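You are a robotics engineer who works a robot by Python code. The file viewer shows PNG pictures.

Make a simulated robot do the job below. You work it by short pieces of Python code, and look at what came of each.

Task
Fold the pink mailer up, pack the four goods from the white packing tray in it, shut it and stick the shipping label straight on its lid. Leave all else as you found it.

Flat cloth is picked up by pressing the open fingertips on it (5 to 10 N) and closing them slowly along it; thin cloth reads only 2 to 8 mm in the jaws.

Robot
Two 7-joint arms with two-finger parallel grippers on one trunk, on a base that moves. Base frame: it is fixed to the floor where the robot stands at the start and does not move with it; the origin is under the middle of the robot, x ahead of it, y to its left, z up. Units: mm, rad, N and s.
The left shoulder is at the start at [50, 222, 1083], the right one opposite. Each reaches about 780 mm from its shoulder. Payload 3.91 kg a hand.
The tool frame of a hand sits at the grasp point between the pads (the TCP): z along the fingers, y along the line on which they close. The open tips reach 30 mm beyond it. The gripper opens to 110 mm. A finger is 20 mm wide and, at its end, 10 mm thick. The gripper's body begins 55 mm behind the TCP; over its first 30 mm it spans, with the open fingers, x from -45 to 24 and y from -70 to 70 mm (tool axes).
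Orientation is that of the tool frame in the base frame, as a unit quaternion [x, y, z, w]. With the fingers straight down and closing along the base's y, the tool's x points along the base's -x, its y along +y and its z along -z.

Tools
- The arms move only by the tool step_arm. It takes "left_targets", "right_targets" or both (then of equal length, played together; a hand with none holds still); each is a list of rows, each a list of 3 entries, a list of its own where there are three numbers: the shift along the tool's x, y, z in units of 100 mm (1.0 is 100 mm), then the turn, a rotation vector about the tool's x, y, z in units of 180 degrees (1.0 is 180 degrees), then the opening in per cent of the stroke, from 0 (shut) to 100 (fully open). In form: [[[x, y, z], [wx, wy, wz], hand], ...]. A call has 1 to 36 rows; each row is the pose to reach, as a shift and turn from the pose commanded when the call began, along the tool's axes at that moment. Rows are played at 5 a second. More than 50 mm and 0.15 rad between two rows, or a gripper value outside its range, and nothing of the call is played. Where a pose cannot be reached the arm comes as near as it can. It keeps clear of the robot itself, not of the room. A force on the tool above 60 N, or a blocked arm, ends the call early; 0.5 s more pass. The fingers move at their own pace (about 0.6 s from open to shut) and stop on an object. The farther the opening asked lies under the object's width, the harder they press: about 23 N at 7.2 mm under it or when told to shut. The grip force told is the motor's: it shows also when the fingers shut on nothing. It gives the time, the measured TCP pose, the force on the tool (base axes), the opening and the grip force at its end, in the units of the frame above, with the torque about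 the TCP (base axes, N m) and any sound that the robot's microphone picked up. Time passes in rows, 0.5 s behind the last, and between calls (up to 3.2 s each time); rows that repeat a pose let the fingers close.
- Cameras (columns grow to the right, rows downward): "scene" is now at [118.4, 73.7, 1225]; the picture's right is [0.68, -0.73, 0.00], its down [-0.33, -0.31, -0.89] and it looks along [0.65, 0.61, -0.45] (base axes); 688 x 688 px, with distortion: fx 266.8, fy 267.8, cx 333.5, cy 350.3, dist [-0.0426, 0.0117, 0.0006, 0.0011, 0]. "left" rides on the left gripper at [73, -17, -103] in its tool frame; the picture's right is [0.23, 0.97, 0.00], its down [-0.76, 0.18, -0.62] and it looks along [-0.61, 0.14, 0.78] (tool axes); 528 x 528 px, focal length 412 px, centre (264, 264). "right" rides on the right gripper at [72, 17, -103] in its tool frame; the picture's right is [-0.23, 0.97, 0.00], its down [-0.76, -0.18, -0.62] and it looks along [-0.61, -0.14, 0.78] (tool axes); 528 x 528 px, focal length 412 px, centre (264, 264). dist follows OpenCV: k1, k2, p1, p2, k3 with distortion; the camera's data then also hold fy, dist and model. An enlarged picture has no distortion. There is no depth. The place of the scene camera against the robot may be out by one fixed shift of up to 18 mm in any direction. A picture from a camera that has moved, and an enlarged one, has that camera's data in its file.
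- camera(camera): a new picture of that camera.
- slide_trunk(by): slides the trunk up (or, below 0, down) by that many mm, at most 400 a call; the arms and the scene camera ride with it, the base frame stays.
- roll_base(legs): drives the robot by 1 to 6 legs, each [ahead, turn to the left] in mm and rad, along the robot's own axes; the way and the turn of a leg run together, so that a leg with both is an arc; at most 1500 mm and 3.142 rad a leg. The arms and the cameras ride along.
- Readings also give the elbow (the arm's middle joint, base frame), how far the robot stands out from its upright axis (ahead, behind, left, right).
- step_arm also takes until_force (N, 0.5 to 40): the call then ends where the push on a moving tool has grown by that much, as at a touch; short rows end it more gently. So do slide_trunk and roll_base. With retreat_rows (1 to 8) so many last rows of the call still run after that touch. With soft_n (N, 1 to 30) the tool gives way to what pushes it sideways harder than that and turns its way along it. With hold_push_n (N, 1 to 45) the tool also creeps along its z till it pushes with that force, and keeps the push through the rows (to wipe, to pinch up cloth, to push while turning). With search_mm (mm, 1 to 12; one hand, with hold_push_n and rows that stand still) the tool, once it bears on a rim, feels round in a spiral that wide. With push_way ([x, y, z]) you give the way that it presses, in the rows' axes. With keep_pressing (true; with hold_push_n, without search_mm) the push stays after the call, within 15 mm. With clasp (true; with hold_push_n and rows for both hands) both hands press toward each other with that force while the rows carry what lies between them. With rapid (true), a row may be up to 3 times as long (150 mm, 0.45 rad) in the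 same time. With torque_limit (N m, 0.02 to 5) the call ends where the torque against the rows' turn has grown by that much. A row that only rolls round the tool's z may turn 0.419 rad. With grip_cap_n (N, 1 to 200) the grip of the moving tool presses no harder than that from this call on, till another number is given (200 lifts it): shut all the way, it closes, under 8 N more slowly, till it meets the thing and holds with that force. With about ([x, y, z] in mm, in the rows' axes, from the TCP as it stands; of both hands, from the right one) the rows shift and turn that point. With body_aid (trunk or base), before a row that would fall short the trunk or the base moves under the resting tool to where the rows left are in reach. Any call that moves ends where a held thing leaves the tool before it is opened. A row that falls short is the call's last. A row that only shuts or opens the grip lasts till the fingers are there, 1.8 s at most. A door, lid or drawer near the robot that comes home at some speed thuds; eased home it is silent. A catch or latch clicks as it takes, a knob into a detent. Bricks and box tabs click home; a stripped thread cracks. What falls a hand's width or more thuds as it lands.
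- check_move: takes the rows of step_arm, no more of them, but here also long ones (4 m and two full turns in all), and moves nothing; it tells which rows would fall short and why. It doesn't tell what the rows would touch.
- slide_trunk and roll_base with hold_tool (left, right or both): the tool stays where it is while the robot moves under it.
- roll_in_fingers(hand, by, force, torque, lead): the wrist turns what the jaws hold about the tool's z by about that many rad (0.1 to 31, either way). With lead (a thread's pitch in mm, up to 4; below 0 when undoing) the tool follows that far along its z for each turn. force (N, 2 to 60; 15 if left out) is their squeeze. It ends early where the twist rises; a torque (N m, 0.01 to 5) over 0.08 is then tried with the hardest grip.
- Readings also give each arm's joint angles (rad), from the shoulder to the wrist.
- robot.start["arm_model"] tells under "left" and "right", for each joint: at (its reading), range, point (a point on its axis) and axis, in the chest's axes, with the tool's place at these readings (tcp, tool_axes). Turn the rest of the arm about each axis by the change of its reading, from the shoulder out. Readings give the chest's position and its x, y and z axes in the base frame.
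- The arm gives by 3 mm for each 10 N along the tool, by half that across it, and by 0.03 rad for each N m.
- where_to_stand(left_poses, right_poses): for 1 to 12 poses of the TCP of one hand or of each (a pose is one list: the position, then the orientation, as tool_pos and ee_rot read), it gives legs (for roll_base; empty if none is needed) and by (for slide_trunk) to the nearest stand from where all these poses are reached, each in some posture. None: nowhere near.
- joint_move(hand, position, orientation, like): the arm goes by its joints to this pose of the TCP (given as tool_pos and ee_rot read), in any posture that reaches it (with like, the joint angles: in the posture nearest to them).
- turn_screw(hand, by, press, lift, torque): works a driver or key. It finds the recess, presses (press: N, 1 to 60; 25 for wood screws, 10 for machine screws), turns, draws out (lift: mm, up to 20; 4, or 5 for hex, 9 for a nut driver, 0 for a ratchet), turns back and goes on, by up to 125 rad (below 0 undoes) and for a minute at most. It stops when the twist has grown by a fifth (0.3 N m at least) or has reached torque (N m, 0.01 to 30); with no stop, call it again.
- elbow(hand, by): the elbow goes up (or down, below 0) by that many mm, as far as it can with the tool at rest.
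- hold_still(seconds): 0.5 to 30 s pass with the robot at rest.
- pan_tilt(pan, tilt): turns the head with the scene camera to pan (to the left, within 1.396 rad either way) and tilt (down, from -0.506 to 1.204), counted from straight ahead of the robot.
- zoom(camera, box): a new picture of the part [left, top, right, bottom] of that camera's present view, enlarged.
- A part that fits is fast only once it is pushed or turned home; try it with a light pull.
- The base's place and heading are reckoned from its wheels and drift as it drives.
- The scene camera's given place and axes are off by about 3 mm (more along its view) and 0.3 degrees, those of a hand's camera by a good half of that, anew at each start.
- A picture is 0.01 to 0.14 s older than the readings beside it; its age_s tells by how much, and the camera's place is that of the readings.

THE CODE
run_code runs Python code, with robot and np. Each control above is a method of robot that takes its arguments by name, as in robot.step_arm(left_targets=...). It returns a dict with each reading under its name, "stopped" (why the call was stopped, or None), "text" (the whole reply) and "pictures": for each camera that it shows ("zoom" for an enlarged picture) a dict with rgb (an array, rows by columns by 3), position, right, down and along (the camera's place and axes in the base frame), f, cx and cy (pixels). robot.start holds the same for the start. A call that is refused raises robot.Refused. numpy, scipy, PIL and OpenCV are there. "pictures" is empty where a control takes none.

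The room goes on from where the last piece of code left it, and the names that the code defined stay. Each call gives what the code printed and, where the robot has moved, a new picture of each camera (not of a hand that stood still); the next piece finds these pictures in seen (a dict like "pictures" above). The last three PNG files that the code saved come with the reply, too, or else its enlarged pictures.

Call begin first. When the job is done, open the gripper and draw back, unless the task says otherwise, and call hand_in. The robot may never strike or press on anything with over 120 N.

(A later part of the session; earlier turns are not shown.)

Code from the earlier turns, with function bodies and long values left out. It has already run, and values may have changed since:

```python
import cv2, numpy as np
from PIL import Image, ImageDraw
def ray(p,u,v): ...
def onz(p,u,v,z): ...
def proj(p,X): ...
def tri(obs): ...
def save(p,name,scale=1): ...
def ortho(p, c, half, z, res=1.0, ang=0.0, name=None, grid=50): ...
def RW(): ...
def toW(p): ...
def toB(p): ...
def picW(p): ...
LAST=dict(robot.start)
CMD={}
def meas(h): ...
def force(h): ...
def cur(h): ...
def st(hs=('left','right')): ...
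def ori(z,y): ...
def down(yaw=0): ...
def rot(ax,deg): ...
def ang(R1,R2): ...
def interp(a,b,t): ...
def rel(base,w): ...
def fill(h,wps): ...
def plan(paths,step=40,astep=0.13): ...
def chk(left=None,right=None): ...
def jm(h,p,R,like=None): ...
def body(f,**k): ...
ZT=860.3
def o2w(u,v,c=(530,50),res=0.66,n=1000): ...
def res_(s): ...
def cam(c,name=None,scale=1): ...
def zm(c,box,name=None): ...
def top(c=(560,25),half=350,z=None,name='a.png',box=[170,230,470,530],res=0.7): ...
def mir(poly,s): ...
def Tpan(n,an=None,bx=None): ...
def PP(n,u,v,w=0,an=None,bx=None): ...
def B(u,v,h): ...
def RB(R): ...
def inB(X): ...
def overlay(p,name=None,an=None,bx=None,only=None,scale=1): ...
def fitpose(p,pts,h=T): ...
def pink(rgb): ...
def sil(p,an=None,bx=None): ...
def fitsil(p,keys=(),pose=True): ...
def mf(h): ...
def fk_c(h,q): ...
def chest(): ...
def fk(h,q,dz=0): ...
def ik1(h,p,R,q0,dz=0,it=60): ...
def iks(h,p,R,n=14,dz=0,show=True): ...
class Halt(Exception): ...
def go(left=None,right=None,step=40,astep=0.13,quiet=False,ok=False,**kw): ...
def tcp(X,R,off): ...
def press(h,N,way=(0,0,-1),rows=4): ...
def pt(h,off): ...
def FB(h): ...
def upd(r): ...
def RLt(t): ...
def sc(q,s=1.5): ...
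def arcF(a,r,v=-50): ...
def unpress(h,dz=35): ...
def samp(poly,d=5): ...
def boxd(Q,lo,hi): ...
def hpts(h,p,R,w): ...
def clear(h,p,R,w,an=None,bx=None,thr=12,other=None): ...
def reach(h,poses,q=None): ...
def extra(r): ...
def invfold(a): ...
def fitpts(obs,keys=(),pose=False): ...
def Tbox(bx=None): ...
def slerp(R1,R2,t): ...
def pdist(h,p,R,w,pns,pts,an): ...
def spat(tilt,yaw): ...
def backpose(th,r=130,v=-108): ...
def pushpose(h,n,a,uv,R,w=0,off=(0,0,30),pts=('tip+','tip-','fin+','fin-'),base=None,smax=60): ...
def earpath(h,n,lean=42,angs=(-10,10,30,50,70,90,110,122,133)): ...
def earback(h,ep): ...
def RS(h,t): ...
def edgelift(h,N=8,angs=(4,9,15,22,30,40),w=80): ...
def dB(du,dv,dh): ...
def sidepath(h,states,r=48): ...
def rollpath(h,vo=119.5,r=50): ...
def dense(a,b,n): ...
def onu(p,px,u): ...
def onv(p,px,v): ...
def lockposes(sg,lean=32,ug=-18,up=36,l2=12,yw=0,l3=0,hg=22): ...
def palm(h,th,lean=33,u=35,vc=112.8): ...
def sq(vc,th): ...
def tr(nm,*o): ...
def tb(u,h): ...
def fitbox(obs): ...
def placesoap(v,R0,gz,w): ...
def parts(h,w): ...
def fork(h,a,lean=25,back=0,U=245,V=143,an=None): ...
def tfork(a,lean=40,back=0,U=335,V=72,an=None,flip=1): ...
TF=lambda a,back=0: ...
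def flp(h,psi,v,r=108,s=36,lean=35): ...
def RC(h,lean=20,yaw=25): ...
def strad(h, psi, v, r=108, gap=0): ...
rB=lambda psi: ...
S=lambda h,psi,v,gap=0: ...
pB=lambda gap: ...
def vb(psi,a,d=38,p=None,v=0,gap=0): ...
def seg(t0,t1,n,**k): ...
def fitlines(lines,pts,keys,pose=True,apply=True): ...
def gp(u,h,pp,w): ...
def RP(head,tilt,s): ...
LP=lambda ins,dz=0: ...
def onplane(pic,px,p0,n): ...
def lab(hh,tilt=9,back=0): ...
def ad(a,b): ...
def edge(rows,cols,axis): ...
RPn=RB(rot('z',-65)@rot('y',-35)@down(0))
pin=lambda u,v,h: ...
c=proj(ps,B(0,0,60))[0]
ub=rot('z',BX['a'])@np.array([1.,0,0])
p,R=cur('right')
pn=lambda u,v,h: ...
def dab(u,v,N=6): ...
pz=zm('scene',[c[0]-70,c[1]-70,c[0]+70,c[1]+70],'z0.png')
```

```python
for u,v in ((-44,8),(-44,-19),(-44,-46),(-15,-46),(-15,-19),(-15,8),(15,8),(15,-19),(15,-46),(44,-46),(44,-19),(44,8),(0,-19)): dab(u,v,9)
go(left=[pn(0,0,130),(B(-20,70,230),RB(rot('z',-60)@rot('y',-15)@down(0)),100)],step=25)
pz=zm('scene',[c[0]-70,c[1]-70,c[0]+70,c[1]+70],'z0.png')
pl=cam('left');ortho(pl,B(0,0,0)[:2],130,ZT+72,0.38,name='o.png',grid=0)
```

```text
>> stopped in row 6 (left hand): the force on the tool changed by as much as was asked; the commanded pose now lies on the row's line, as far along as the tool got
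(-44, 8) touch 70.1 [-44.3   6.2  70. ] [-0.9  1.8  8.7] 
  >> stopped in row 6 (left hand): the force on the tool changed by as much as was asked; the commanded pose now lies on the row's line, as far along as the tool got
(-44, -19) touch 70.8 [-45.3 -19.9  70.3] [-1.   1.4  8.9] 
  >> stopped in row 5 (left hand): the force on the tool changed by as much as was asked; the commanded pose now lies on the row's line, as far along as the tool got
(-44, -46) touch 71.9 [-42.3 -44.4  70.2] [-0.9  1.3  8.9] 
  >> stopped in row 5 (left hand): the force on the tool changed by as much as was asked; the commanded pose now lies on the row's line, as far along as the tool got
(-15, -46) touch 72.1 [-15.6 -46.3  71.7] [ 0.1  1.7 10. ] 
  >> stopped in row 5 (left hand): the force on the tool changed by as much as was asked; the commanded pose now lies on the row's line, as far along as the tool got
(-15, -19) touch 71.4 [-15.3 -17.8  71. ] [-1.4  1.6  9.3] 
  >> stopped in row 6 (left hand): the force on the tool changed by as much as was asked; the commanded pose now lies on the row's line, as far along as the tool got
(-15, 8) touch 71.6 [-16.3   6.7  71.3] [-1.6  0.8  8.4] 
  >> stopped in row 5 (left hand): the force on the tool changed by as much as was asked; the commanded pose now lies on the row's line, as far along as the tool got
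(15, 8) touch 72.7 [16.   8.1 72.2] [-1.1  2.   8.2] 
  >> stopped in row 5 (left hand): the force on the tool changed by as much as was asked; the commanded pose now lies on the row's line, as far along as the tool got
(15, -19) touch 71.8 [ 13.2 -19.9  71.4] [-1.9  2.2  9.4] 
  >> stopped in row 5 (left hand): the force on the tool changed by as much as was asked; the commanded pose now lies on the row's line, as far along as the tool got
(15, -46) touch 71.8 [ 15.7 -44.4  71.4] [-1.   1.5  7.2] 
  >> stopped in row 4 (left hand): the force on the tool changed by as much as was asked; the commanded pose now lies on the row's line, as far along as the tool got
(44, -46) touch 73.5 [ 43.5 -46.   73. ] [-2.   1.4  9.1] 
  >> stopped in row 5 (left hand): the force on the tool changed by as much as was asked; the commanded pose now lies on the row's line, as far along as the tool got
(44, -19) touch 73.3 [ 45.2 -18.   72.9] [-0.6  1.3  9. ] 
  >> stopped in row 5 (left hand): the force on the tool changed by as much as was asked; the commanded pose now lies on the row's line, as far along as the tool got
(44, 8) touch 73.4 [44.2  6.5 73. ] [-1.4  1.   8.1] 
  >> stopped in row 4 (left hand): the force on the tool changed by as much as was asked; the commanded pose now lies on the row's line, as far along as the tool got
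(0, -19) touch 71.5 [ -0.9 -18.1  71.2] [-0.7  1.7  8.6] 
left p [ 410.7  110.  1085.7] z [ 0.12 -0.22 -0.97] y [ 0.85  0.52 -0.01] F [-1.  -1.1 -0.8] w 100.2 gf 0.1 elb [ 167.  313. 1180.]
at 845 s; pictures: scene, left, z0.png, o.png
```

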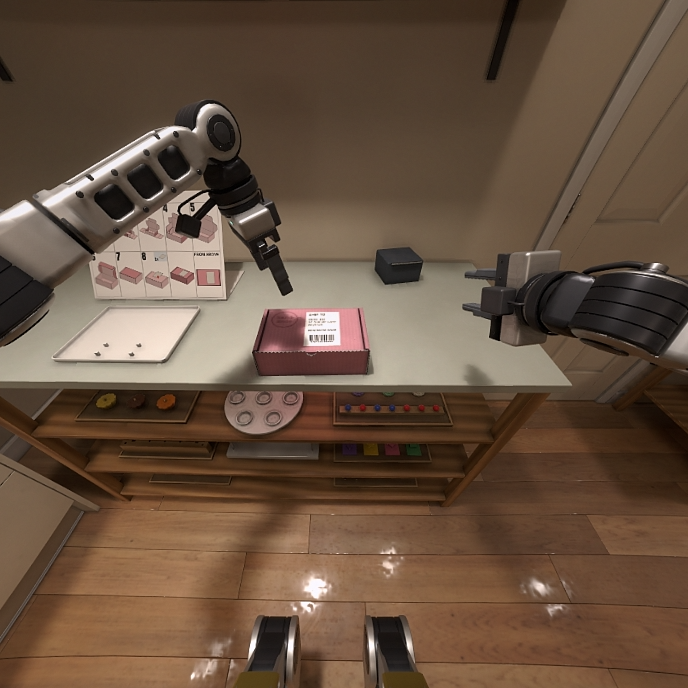

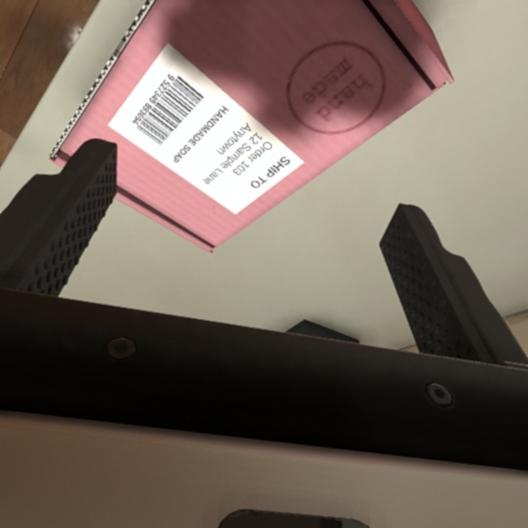

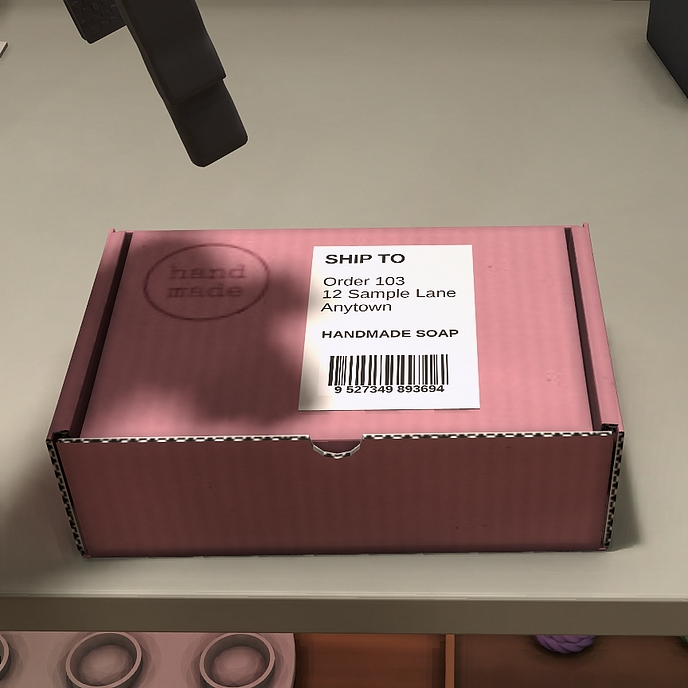

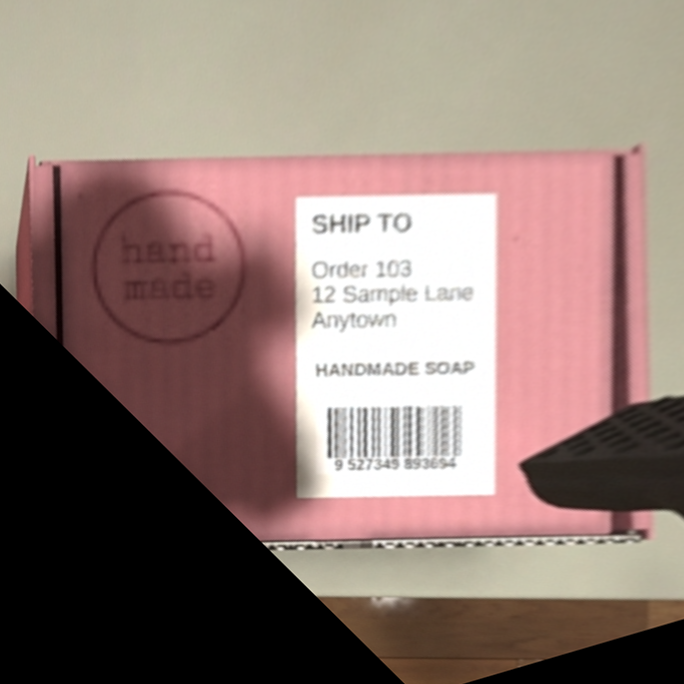

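```python
def labpos():
    p=zm('scene',[c[0]-70,c[1]-70,c[0]+70,c[1]+70]);return ortho(p,B(0,0,0)[:2],130,ZT+72,0.38,grid=0)
away=[pn(0,0,130),(B(-20,170,230),RB(rot('z',-60)@rot('y',-15)@down(0)),0)]
go(left=away[1:],quiet=True);I0=labpos()
go(left=[pn(0,-19,130),pn(0,-19,84)],step=20,quiet=True)
go(left=[pn(0,-19,64)],step=2,until_force=2,quiet=True)
p,R=cur('left');pw=list(map(float,R.T@np.array([0,0,-1.])))
go(left=[(p,R,0)]*3+[(p+ub*k,R,0) for k in (1,2,3,4,5,6,6,6)],hold_push_n=3.5,push_way=pw);print(inB(pt('left',(10,0,30))).round(1))
CMD.pop('left',None);p,R=meas('left');go(left=[(p+[0,0,15],RPn,0)]+away,quiet=True)
I1=labpos()
g=lambda I,b:cv2.cvtColor(I,cv2.COLOR_RGB2GRAY)[b[1]:b[3],b[0]:b[2]].astype(np.float32)
for nm,b in (('label',(290,180,510,510)),('box right/front',(560,120,680,600)),('logo',(80,170,260,350))):
    print(nm,np.round(np.array(cv2.phaseCorrelate(g(I0,b),g(I1,b))[0])*0.38,2))
Image.fromarray(np.hstack([I0,I1])).save('o.png')
```

```text
>> stopped in row 5 (left hand): the force on the tool changed by as much as was asked; the commanded pose now lies on the row's line, as far along as the tool got
left p [434.1  28.4 962.1] z [ 0.24 -0.52 -0.82] y [ 0.9   0.43 -0.01] F [-1.6 -0.   2.8] w 0.2 gf 13.3 elb [ 157.  297. 1093.]
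[  4.7 -20.9  71.4]
label [0.78 0.02]
box right/front [ 0.46 -0.06]
logo [ 0.63 -0.13]
at 857 s; pictures: scene, left, o.png
```

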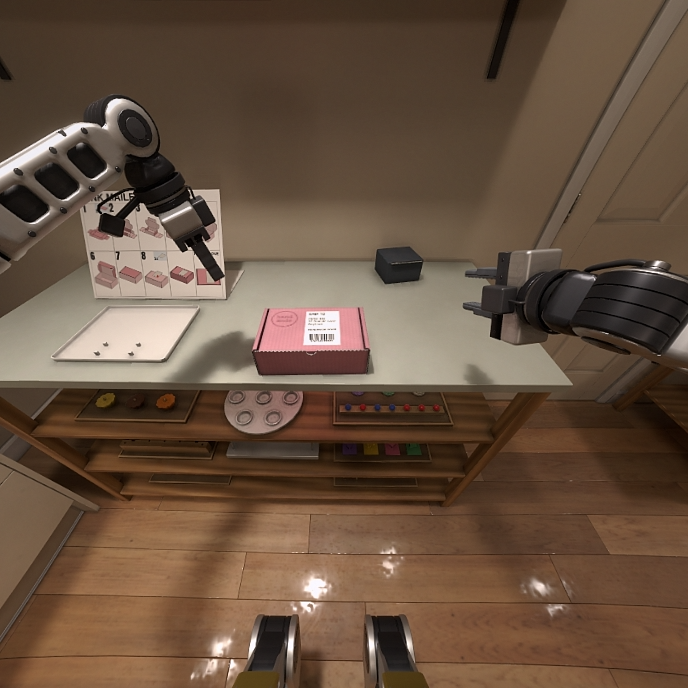

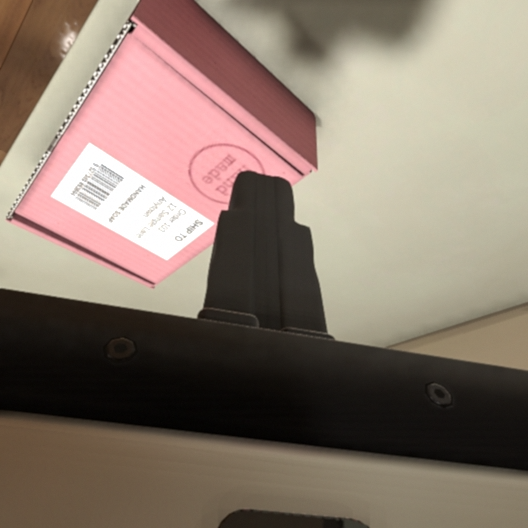

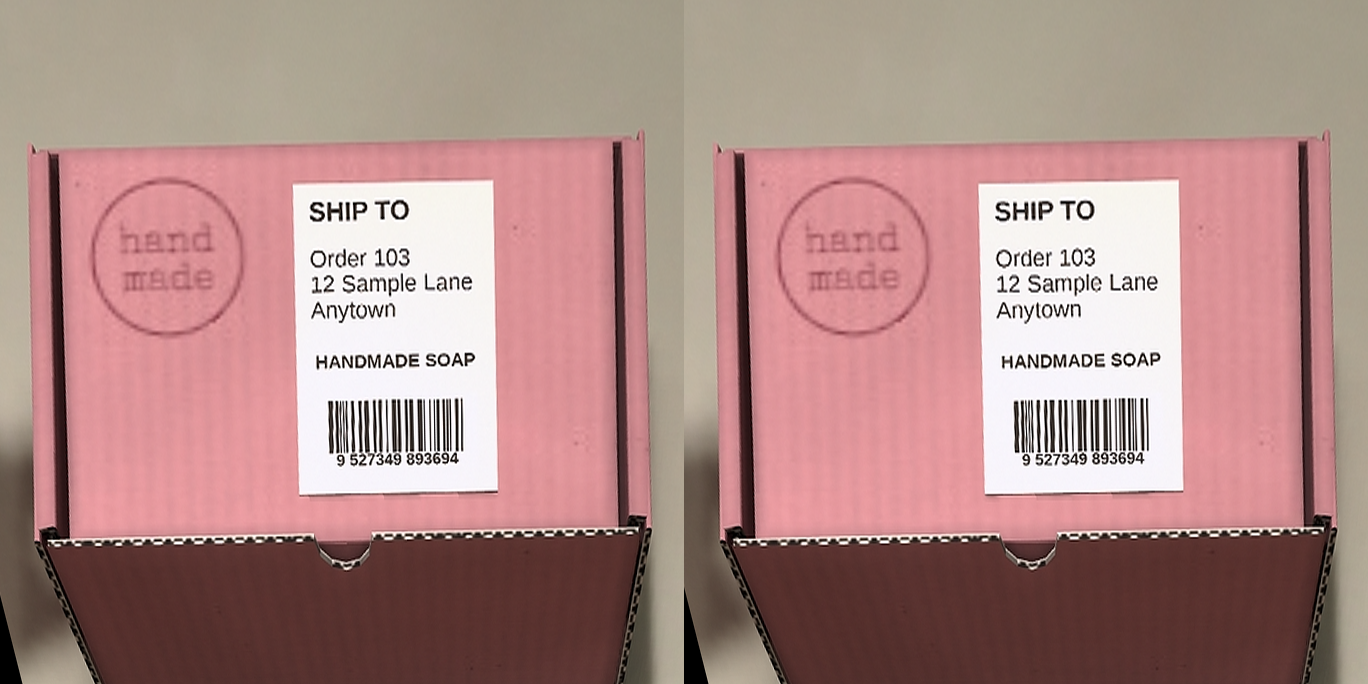

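```python
go(left=[([260,330,1130],down(-20),100)],right=[([260,-300,1130],RP(10,45,-1),100)],step=30,astep=0.12,ok=True)
body('hold_still',seconds=15)
I2=labpos()
for nm,b in (('label',(290,180,510,510)),('box right/front',(560,120,680,600))):
    print(nm,np.round(np.array(cv2.phaseCorrelate(g(I1,b),g(I2,b))[0])*0.38,2))
ps=cam('scene');cc=proj(ps,B(0,0,60))[0];pz=zm('scene',[cc[0]-70,cc[1]-70,cc[0]+70,cc[1]+70],'z0.png')
ortho(ps,(600,180),520,ZT+2,1.5,name='o.png',grid=100)
```

```text
left p [ 260.7  329.6 1127.4] z [ 0.  0. -1.] y [0.33 0.94 0.  ] F [ 0.8 -0.4  0.2] w 99.6 gf 0.1 elb [  36.  477. 1215.]
right p [ 258.1 -300.7 1131.8] z [ 0.7   0.12 -0.7 ] y [-0.69 -0.12 -0.71] F [ 0.5 -0.1  0.2] w 100.1 gf 0.0 elb [ -73. -515. 1183.]
label [-0.19 -0.15]
box right/front [-0.31 -0.11]
at 874 s; pictures: scene, right, left, z0.png, o.png
```

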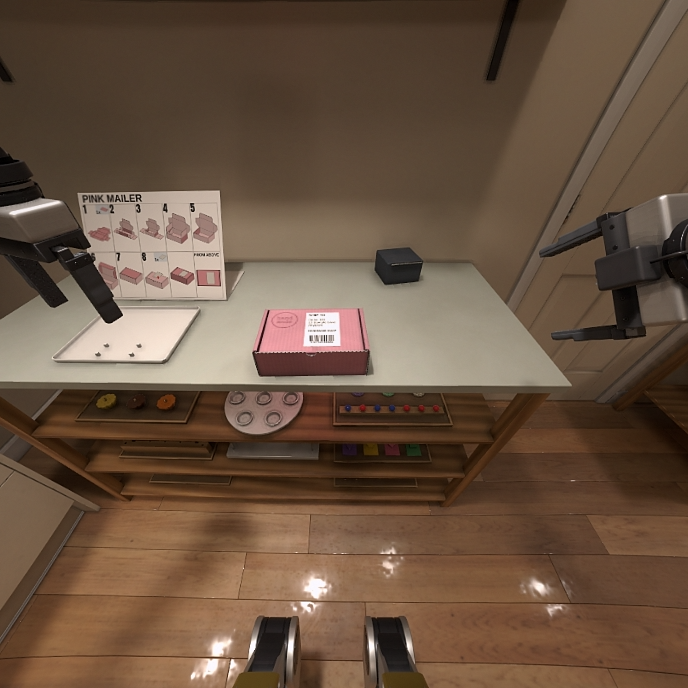

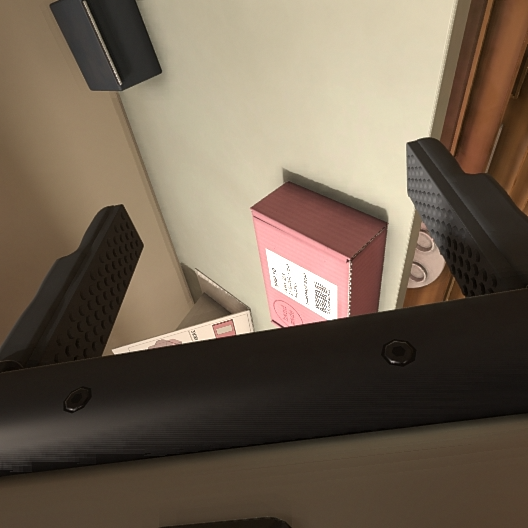

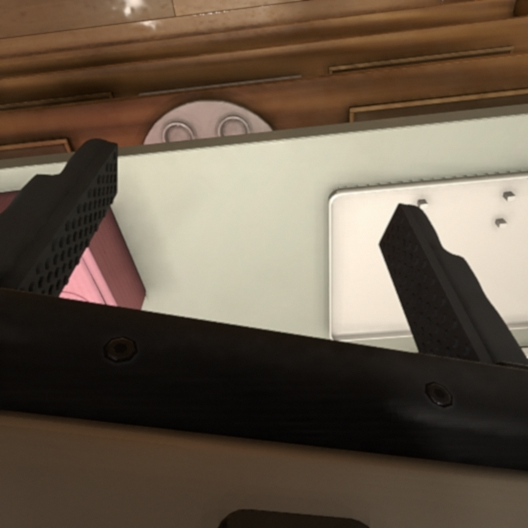

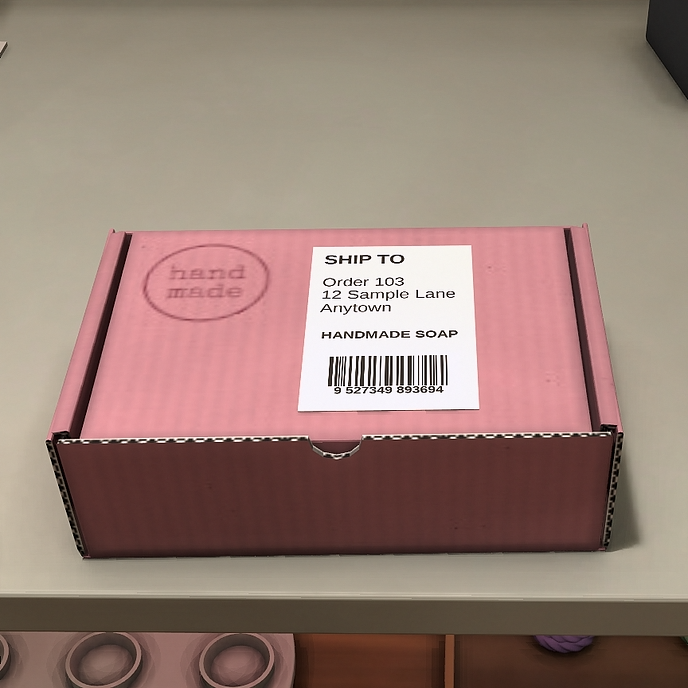

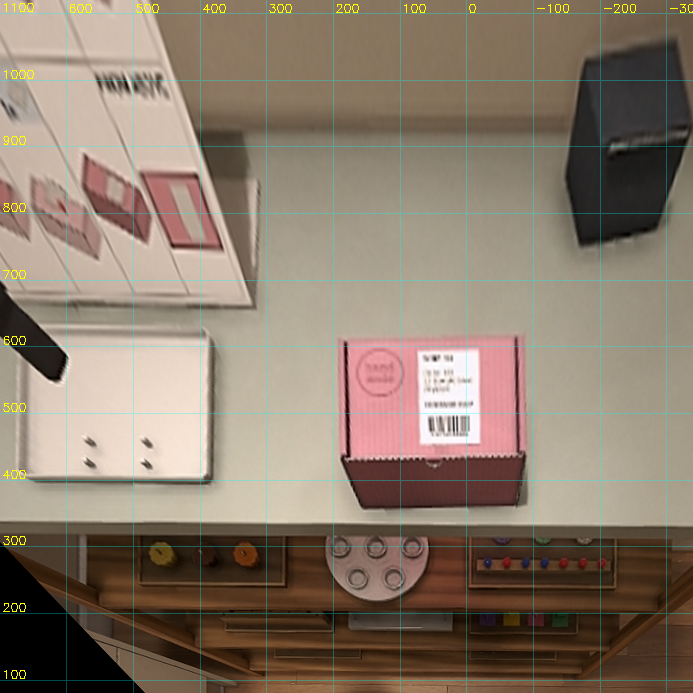

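Request:
hand_in()

```text
Handed in.
```

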